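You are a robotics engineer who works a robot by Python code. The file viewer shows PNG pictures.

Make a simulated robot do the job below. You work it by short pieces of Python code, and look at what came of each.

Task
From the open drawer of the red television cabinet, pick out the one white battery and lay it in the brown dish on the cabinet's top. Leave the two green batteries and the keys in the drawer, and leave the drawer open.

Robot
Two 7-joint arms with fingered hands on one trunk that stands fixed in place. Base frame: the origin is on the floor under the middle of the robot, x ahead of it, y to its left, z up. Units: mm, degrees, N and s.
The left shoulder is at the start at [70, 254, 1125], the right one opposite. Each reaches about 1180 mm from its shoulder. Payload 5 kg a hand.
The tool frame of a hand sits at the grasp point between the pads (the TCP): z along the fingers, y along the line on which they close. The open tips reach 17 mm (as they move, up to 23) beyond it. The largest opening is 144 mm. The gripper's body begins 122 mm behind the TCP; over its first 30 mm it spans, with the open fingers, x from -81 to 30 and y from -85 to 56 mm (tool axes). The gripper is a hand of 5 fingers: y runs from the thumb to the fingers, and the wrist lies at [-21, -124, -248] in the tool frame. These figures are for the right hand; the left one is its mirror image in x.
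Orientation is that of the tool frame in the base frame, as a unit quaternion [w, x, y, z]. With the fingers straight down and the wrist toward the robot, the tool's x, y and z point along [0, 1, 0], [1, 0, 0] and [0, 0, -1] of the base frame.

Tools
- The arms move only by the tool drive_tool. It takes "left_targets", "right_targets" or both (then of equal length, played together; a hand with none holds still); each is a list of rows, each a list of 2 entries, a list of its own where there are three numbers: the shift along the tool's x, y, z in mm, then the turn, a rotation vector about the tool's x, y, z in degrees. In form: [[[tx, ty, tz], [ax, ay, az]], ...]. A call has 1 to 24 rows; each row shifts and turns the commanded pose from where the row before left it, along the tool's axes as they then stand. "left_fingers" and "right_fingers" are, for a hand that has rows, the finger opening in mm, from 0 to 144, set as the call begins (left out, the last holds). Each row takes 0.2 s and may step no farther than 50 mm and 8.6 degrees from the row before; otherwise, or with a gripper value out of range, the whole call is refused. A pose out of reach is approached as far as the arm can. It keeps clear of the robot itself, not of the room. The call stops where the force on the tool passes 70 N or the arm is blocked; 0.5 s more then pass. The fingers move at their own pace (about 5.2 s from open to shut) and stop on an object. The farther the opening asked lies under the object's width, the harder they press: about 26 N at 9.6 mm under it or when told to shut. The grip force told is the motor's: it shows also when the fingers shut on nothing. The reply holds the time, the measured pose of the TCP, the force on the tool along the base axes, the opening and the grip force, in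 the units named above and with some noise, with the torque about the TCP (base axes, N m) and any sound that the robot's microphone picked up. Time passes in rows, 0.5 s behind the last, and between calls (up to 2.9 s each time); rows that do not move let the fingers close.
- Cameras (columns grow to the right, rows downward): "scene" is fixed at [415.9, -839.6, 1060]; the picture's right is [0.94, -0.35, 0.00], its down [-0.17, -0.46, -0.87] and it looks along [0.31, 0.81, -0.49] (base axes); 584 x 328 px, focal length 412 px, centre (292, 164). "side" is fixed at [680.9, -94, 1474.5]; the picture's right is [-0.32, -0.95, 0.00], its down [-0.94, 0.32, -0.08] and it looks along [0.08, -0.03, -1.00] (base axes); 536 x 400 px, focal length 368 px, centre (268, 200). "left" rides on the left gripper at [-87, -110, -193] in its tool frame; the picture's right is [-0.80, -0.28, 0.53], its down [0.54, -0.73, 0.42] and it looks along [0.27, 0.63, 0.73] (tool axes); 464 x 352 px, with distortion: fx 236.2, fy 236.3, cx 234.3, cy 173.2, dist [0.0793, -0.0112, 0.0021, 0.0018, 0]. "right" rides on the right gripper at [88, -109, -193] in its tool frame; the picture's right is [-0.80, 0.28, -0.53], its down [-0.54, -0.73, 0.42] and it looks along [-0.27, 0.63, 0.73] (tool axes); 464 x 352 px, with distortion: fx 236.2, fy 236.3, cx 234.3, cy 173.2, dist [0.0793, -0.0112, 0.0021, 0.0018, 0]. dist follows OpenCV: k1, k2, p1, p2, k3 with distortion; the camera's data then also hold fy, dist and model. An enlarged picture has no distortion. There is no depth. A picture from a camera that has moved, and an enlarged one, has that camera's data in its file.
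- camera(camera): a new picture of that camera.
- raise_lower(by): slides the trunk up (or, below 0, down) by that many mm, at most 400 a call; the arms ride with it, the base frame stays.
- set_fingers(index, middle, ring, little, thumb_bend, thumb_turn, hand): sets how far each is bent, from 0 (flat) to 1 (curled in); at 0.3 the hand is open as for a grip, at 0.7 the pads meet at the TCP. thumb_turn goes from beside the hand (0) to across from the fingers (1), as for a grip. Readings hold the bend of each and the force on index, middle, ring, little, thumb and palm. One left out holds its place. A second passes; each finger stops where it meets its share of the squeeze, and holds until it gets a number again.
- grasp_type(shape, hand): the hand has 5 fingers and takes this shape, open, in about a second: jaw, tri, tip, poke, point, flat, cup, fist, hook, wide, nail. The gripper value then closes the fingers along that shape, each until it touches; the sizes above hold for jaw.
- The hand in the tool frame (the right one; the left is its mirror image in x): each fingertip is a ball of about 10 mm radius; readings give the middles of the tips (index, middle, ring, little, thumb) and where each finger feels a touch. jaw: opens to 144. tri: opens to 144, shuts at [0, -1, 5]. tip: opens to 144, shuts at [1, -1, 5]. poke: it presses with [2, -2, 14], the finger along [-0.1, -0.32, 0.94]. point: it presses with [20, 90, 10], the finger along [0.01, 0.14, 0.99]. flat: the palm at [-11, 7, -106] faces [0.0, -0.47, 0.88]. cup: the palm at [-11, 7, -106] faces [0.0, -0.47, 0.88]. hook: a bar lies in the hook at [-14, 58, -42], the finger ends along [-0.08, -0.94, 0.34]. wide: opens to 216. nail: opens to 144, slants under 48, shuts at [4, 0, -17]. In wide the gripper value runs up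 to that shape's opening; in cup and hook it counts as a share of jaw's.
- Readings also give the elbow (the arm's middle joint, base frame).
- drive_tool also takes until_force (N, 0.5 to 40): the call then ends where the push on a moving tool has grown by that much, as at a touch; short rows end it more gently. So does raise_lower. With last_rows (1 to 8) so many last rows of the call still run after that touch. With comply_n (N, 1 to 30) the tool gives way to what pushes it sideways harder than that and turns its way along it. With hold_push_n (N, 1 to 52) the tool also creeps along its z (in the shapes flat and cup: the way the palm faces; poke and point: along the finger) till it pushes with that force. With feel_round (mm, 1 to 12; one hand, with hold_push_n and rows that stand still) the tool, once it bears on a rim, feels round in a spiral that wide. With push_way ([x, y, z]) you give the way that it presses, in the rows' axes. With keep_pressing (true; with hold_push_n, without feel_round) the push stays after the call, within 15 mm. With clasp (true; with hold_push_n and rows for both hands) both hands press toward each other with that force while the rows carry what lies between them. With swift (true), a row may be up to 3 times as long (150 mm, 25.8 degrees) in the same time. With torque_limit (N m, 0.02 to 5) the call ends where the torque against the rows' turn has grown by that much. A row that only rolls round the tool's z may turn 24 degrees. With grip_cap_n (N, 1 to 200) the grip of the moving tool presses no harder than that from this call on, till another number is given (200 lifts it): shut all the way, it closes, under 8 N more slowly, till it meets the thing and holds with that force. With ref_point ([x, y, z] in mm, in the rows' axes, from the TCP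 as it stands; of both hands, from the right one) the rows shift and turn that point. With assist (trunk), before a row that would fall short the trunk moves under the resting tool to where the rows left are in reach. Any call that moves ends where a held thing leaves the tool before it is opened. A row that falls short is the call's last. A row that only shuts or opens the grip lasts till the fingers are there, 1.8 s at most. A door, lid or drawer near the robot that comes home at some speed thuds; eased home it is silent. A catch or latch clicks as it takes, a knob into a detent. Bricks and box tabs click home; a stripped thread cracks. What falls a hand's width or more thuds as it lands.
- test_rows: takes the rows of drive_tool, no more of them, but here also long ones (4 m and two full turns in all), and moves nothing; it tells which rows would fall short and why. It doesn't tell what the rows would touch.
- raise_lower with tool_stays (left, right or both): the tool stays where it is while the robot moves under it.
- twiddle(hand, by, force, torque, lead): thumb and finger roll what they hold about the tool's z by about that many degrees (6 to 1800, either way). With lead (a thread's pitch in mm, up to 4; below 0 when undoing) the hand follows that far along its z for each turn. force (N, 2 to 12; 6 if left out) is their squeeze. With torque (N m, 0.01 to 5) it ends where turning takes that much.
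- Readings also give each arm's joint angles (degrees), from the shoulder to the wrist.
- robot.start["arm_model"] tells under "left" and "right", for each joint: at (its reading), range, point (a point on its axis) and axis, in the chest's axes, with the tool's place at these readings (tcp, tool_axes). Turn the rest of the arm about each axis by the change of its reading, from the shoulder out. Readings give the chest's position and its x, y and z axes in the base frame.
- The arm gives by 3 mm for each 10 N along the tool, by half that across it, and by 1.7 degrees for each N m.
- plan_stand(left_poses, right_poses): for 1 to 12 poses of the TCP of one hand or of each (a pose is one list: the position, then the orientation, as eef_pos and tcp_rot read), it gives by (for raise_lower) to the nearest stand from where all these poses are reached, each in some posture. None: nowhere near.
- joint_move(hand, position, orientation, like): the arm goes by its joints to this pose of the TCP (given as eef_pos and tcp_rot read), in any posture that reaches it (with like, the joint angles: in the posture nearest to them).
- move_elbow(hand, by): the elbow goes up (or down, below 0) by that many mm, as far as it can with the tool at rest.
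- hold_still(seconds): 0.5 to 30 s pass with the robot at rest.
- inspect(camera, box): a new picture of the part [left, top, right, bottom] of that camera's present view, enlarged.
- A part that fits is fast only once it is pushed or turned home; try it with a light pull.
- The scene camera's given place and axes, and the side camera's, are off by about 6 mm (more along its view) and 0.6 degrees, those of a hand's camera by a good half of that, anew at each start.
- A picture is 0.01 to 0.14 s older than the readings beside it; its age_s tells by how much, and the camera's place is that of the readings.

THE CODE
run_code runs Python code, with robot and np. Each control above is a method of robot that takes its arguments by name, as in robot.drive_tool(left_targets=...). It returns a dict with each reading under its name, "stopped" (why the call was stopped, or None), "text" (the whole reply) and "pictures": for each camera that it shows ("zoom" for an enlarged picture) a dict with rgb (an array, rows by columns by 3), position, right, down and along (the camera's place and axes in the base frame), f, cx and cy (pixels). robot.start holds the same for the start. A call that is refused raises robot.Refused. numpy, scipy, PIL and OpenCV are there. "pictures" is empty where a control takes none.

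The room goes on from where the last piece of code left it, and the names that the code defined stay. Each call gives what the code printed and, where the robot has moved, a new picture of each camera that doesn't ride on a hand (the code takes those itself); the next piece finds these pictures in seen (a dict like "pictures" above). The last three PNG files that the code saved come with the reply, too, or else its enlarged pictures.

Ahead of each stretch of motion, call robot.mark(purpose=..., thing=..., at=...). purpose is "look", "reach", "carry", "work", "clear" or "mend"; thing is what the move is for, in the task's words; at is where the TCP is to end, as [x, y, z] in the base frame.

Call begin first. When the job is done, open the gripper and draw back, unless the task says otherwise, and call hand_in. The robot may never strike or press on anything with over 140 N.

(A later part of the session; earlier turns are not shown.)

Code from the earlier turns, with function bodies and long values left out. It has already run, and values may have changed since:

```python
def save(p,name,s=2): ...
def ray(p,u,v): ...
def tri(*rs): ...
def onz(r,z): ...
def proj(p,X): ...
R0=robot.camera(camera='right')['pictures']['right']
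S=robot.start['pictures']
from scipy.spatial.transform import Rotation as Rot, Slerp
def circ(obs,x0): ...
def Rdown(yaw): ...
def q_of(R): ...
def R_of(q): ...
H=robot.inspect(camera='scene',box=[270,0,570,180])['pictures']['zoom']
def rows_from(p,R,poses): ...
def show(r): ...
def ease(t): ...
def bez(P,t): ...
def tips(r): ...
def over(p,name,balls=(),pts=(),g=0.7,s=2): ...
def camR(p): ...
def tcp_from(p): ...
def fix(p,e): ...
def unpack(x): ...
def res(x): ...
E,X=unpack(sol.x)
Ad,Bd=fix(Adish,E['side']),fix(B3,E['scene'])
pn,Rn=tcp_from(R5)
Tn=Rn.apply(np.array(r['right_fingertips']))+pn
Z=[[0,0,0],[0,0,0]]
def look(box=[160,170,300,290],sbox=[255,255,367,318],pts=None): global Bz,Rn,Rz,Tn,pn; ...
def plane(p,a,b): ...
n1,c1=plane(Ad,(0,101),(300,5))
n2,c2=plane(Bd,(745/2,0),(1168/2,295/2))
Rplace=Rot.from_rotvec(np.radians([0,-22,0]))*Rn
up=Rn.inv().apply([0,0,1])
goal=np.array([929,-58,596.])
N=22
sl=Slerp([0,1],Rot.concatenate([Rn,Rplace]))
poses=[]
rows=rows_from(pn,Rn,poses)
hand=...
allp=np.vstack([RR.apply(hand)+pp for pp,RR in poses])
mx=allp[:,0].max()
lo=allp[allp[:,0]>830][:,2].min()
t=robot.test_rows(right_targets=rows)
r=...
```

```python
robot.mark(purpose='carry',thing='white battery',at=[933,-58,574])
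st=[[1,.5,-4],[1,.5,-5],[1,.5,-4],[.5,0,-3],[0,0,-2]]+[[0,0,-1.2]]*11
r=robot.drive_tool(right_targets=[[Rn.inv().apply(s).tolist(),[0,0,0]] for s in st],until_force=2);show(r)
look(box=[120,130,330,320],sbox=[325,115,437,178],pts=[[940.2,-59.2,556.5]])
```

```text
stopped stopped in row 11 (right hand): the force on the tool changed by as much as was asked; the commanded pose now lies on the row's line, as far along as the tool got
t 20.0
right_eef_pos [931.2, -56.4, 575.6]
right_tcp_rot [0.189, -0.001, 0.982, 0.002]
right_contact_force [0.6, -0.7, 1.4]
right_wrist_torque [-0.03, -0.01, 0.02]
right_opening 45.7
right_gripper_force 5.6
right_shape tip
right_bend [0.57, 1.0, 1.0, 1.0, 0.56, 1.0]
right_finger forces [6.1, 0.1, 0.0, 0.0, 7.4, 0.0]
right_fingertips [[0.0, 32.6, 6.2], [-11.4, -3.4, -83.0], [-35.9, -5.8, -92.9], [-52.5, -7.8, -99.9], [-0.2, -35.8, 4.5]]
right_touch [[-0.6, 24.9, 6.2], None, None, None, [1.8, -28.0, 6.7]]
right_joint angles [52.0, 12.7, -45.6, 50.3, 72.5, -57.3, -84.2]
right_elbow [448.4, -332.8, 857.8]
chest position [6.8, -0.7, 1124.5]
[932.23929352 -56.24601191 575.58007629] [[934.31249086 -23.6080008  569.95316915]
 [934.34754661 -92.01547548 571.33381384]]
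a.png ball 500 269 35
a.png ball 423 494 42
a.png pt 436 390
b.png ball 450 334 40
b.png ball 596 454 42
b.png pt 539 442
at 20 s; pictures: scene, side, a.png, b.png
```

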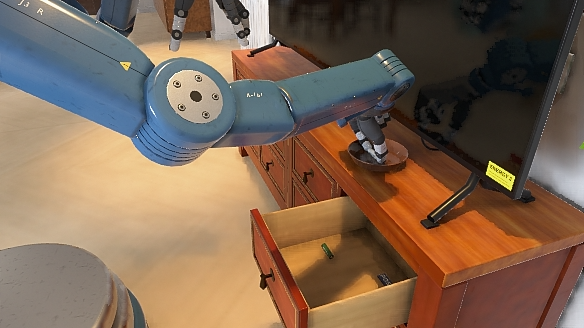

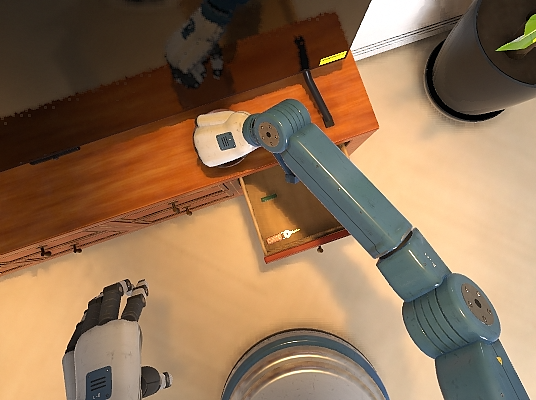

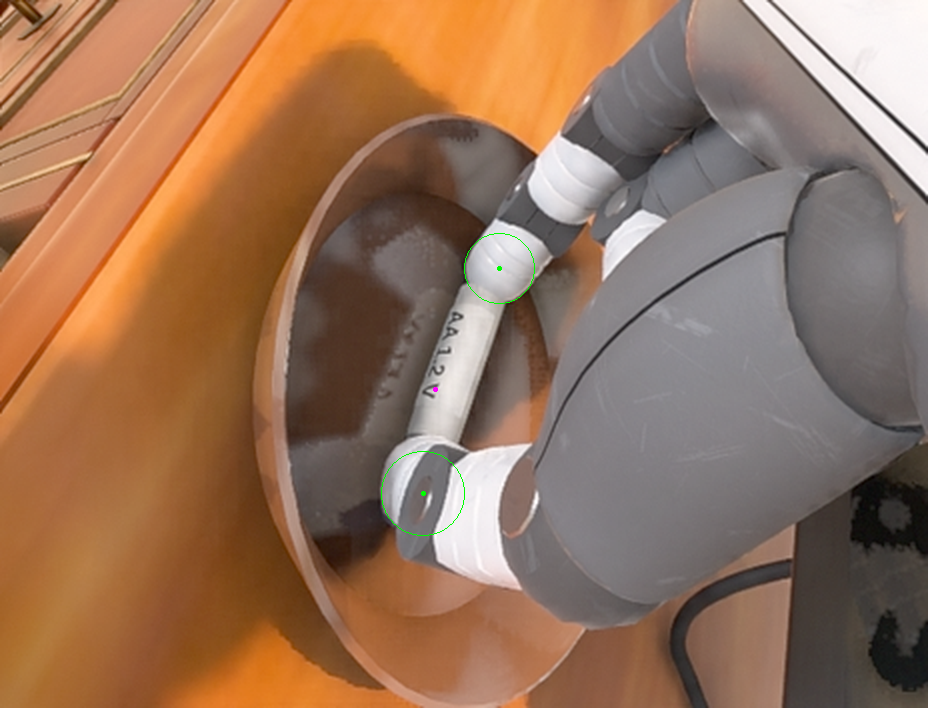

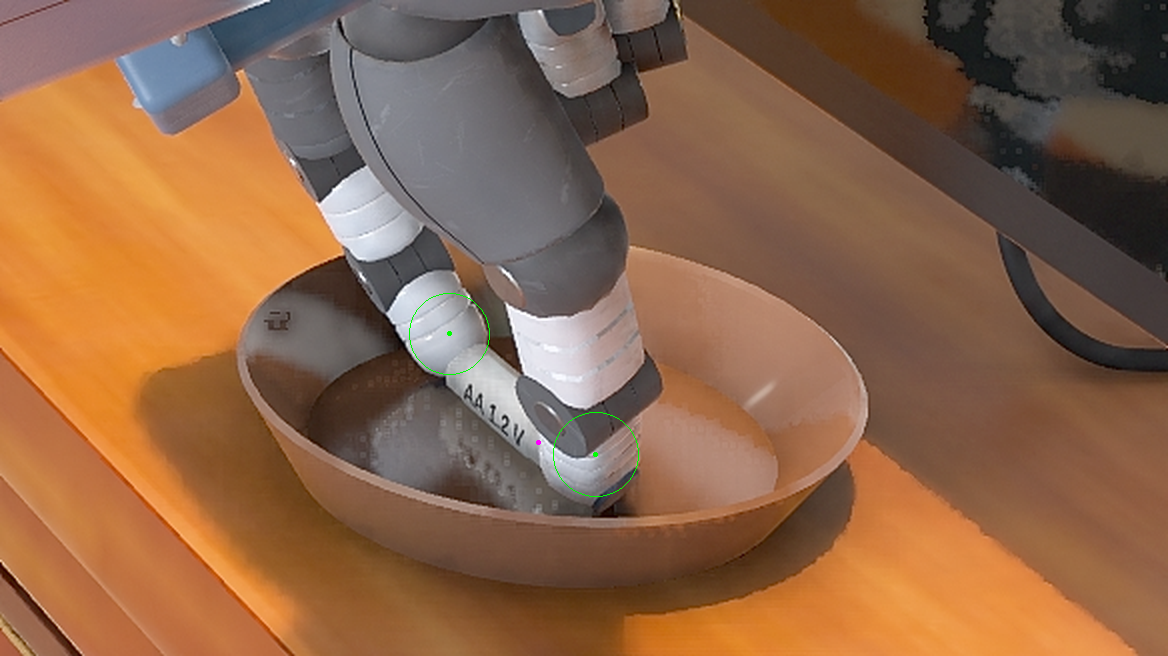

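```python
goal=np.array([770,-110,720.])
robot.mark(purpose='clear',thing='white battery',at=goal.tolist())
r=robot.drive_tool(right_targets=[Z],right_fingers=60);show(r)
if r['right_opening']>55 and r['right_finger forces'][0]<1:
    N=12
    poses=[(bez([pn,pn+[-8,0,120],goal],ease(i/N)),Rn) for i in range(1,N+1)]
    r=robot.drive_tool(right_targets=rows_from(pn,Rn,poses));show(r)
F1=robot.inspect(camera='scene',box=[330,120,430,185])['pictures']['zoom'];save(F1,'a.png')
F2=robot.inspect(camera='scene',box=[240,185,430,328])['pictures']['zoom'];save(F2,'b.png')
F3=robot.camera(camera='right')['pictures']['right'];save(F3,'c.png')
```

```text
stopped None
t 21.5
right_eef_pos [931.1, -56.3, 575.7]
right_tcp_rot [0.189, -0.002, 0.982, 0.002]
right_contact_force [-0.7, 0.1, 2.5]
right_mean force [0.09, 0.3, 1.71]
right_wrist_torque [-0.11, 0.01, 0.0]
right_opening 63.3
right_gripper_force 5.7
right_shape tip
right_bend [0.52, 0.93, 0.96, 0.97, 0.52, 1.0]
right_finger forces [0.5, 0.0, 0.0, 0.0, 2.1, 0.0]
right_fingertips [[0.1, 42.1, 6.4], [-12.4, -4.9, -68.3], [-36.5, -10.7, -81.9], [-52.3, -12.2, -90.0], [-1.3, -45.1, 4.9]]
right_touch [[5.2, 44.7, 18.2], None, None, None, [5.1, -50.1, 17.1]]
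right_joint angles [52.0, 12.7, -45.6, 50.3, 72.4, -57.4, -84.2]
right_elbow [449.6, -334.2, 856.5]
chest position [6.7, -0.6, 1124.5]
stopped stopped in row 2 (right hand): the held thing left the tool; the commanded pose is now the measured one
t 22.2
right_eef_pos [930.1, -56.5, 584.4]
right_tcp_rot [0.191, -0.002, 0.982, 0.003]
right_contact_force [-0.9, 0.5, -0.9]
right_wrist_torque [0.03, 0.02, 0.01]
right_opening 58.8
right_gripper_force 0.1
right_shape tip
right_bend [0.53, 0.93, 0.95, 0.96, 0.54, 1.0]
right_finger forces [0.0, 0.0, 0.0, 0.0, 0.0, 0.0]
right_fingertips [[0.2, 40.1, 6.5], [-12.2, -5.7, -67.9], [-35.6, -9.4, -78.9], [-51.6, -10.6, -87.9], [1.0, -41.3, 3.7]]
right_joint angles [52.1, 13.1, -45.6, 51.6, 72.2, -57.9, -83.2]
right_elbow [449.9, -333.9, 862.4]
chest position [6.8, -0.7, 1124.5]
at 22 s; pictures: scene, side, a.png, b.png, c.png
```

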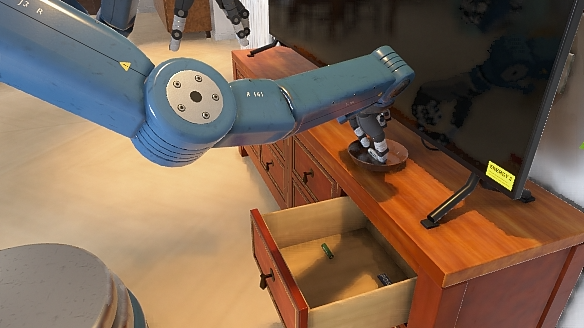

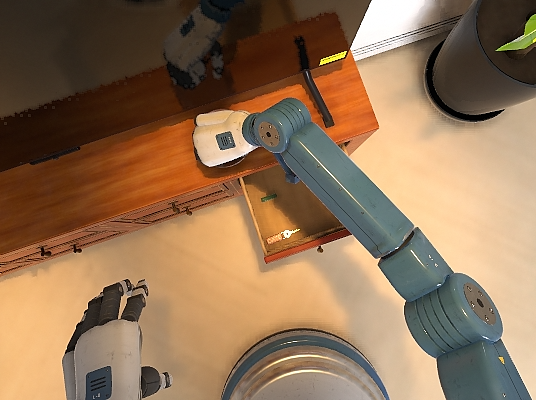

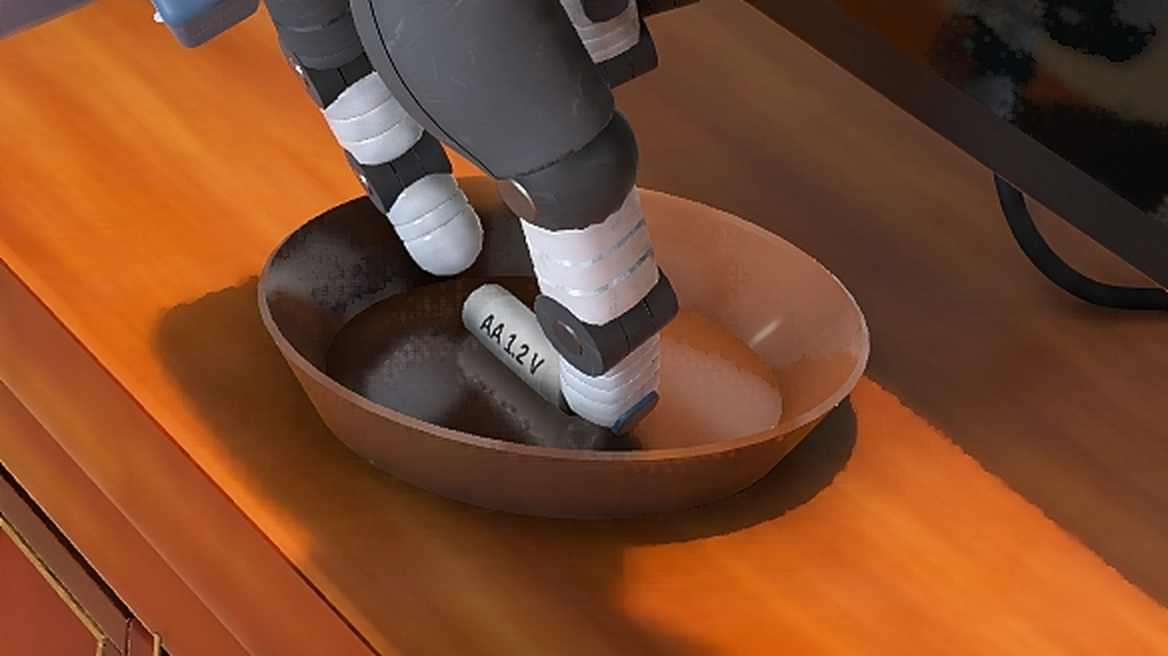

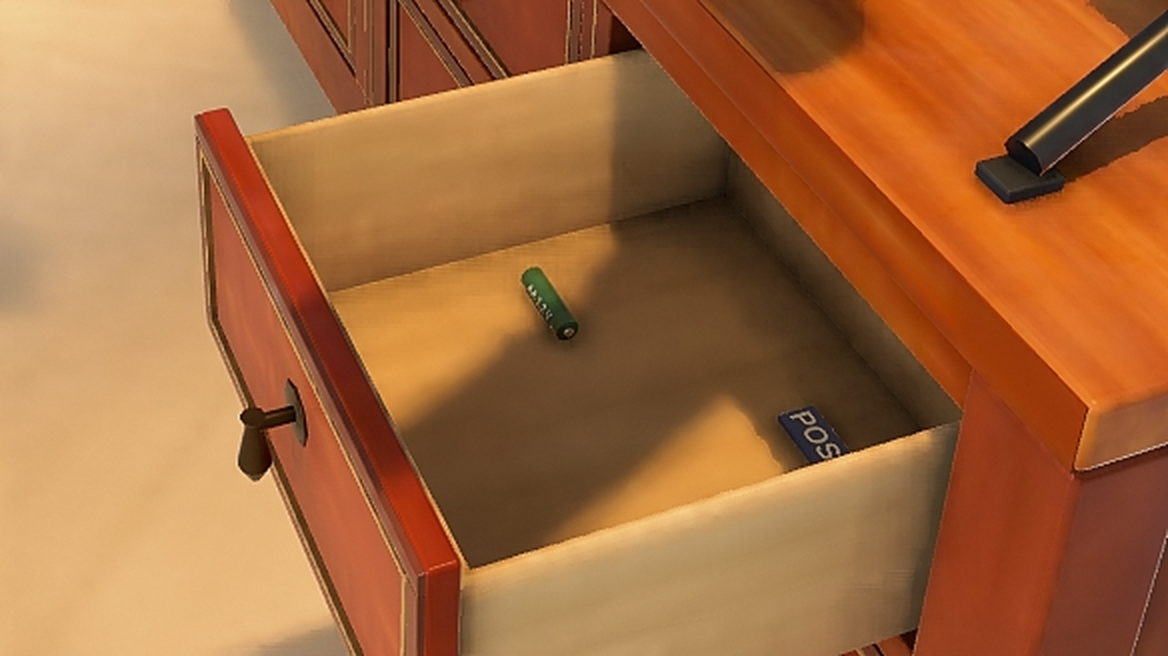

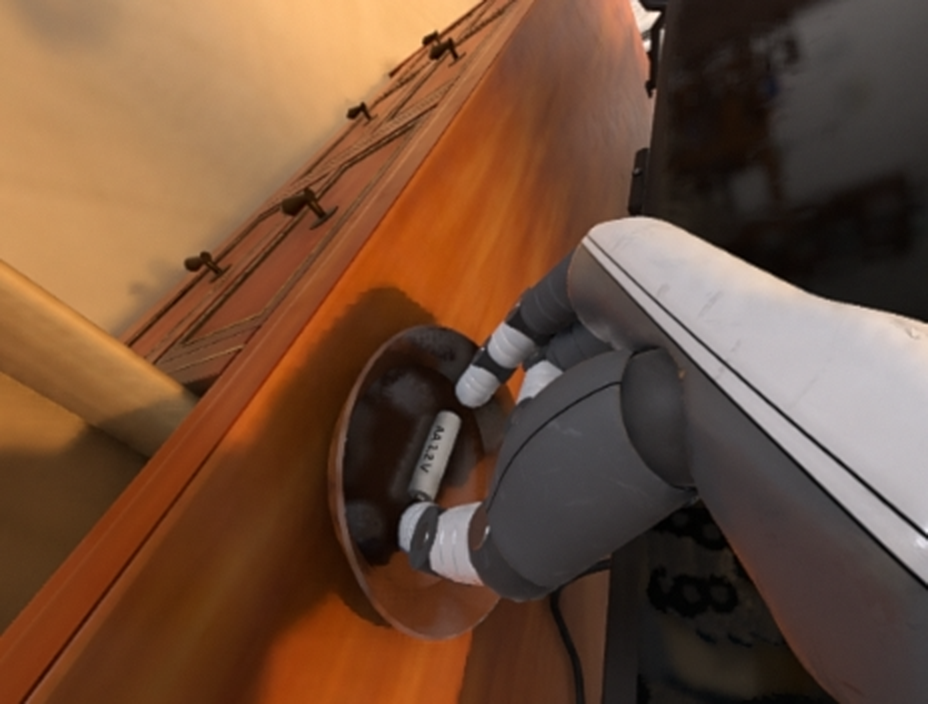

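```python
pn=np.array(r['right_eef_pos']);Rn=R_of(r['right_tcp_rot'])
goal=np.array([740,-190,730.])
robot.mark(purpose='clear',thing='white battery',at=goal.tolist())
N=12
poses=[(bez([pn,pn+[-8,0,120],goal],ease(i/N)),Rn) for i in range(1,N+1)]
r=robot.drive_tool(right_targets=rows_from(pn,Rn,poses),right_fingers=120);show(r)
F1=robot.inspect(camera='side',box=[180,95,270,180])['pictures']['zoom'];save(F1,'a.png',1)
F2=robot.inspect(camera='left',box=[280,40,464,240])['pictures']['zoom'];save(F2,'b.png')
F3=robot.camera(camera='right')['pictures']['right'];save(F3,'c.png')
```

```text
stopped None
t 25.1
right_eef_pos [740.8, -190.7, 729.6]
right_tcp_rot [0.191, 0.0, 0.982, 0.004]
right_contact_force [0.5, -0.7, 0.0]
right_wrist_torque [0.03, 0.02, -0.03]
right_opening 121.7
right_gripper_force 0.0
right_shape tip
right_bend [0.36, 0.93, 0.95, 0.96, 0.36, 0.98]
right_finger forces [0.1, 0.0, 0.0, 0.0, 0.0, 0.0]
right_fingertips [[0.5, 70.2, 5.6], [-11.6, -4.8, -66.5], [-35.6, -9.4, -78.9], [-52.0, -12.3, -88.1], [0.4, -71.6, 5.1]]
right_joint angles [39.0, 42.6, -38.3, 102.9, 75.2, -68.1, -60.0]
right_elbow [318.2, -554.7, 864.4]
chest position [4.9, 0.4, 1123.8]
at 25 s; pictures: scene, side, a.png, b.png, c.png
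```

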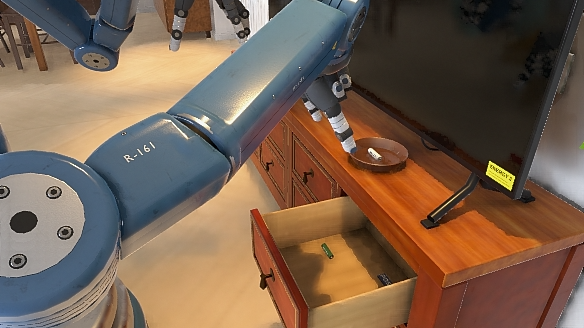

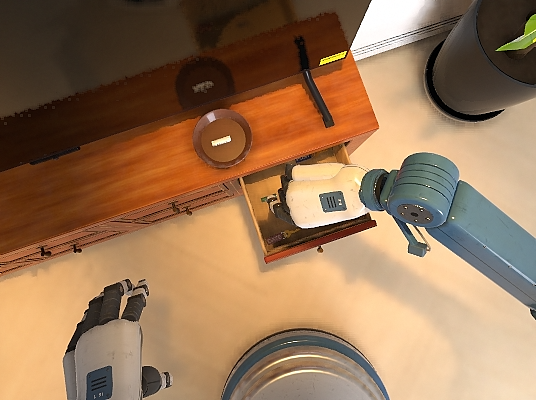

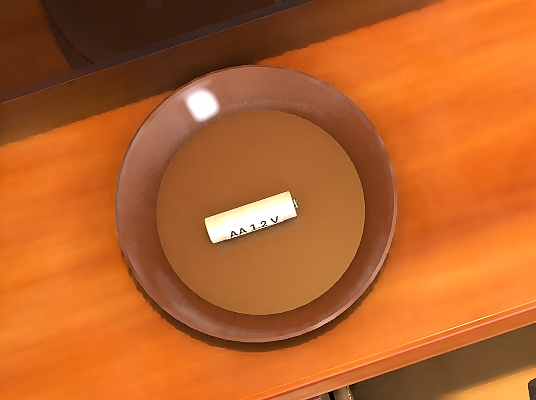

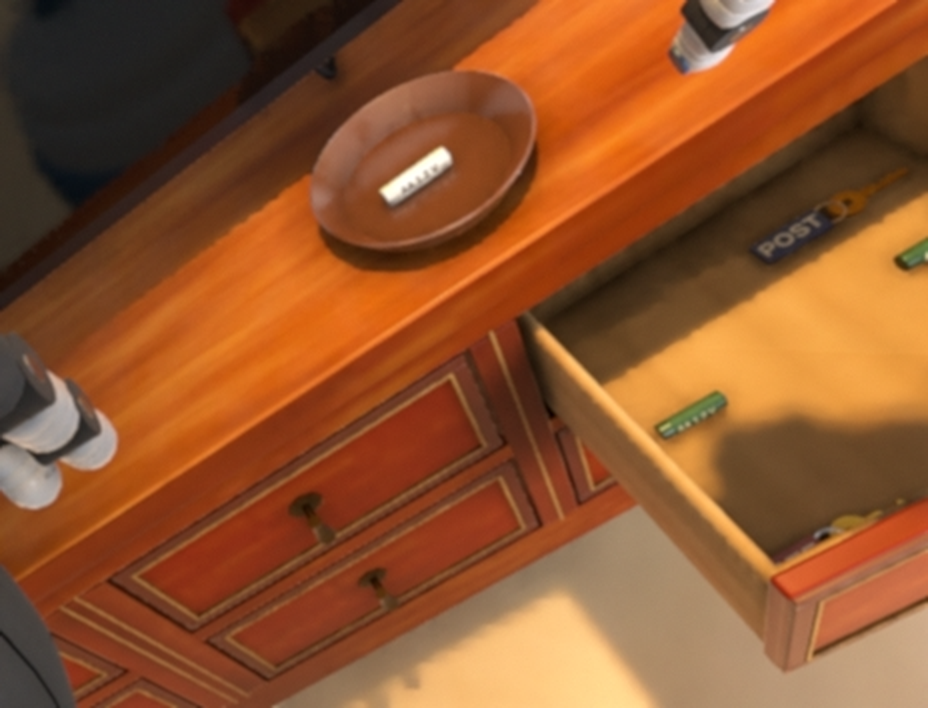

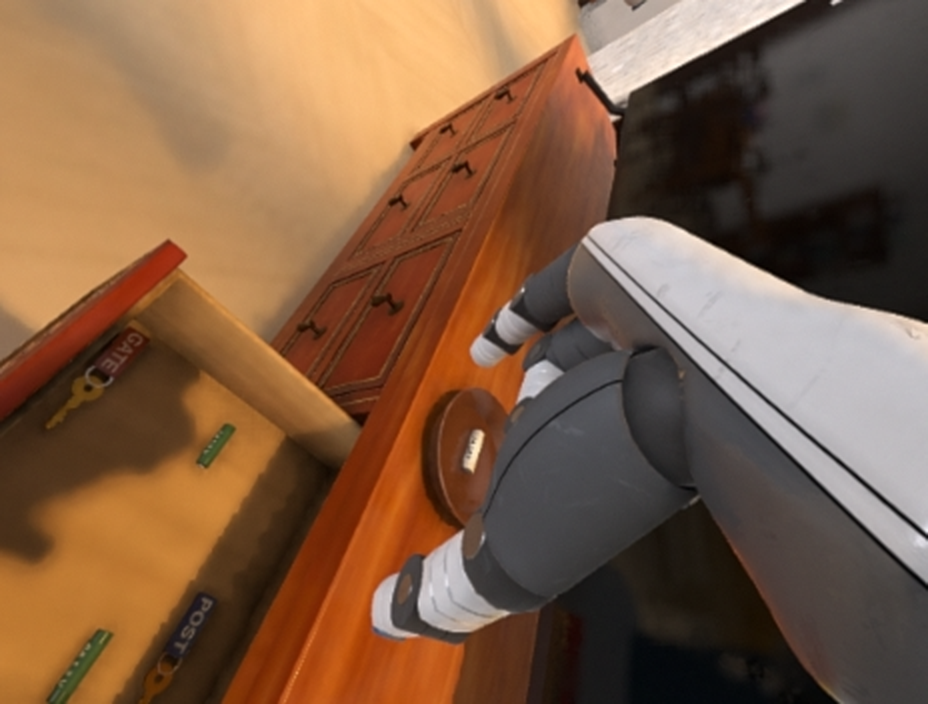

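Request:
hand_in()

```text
Handed in.
```

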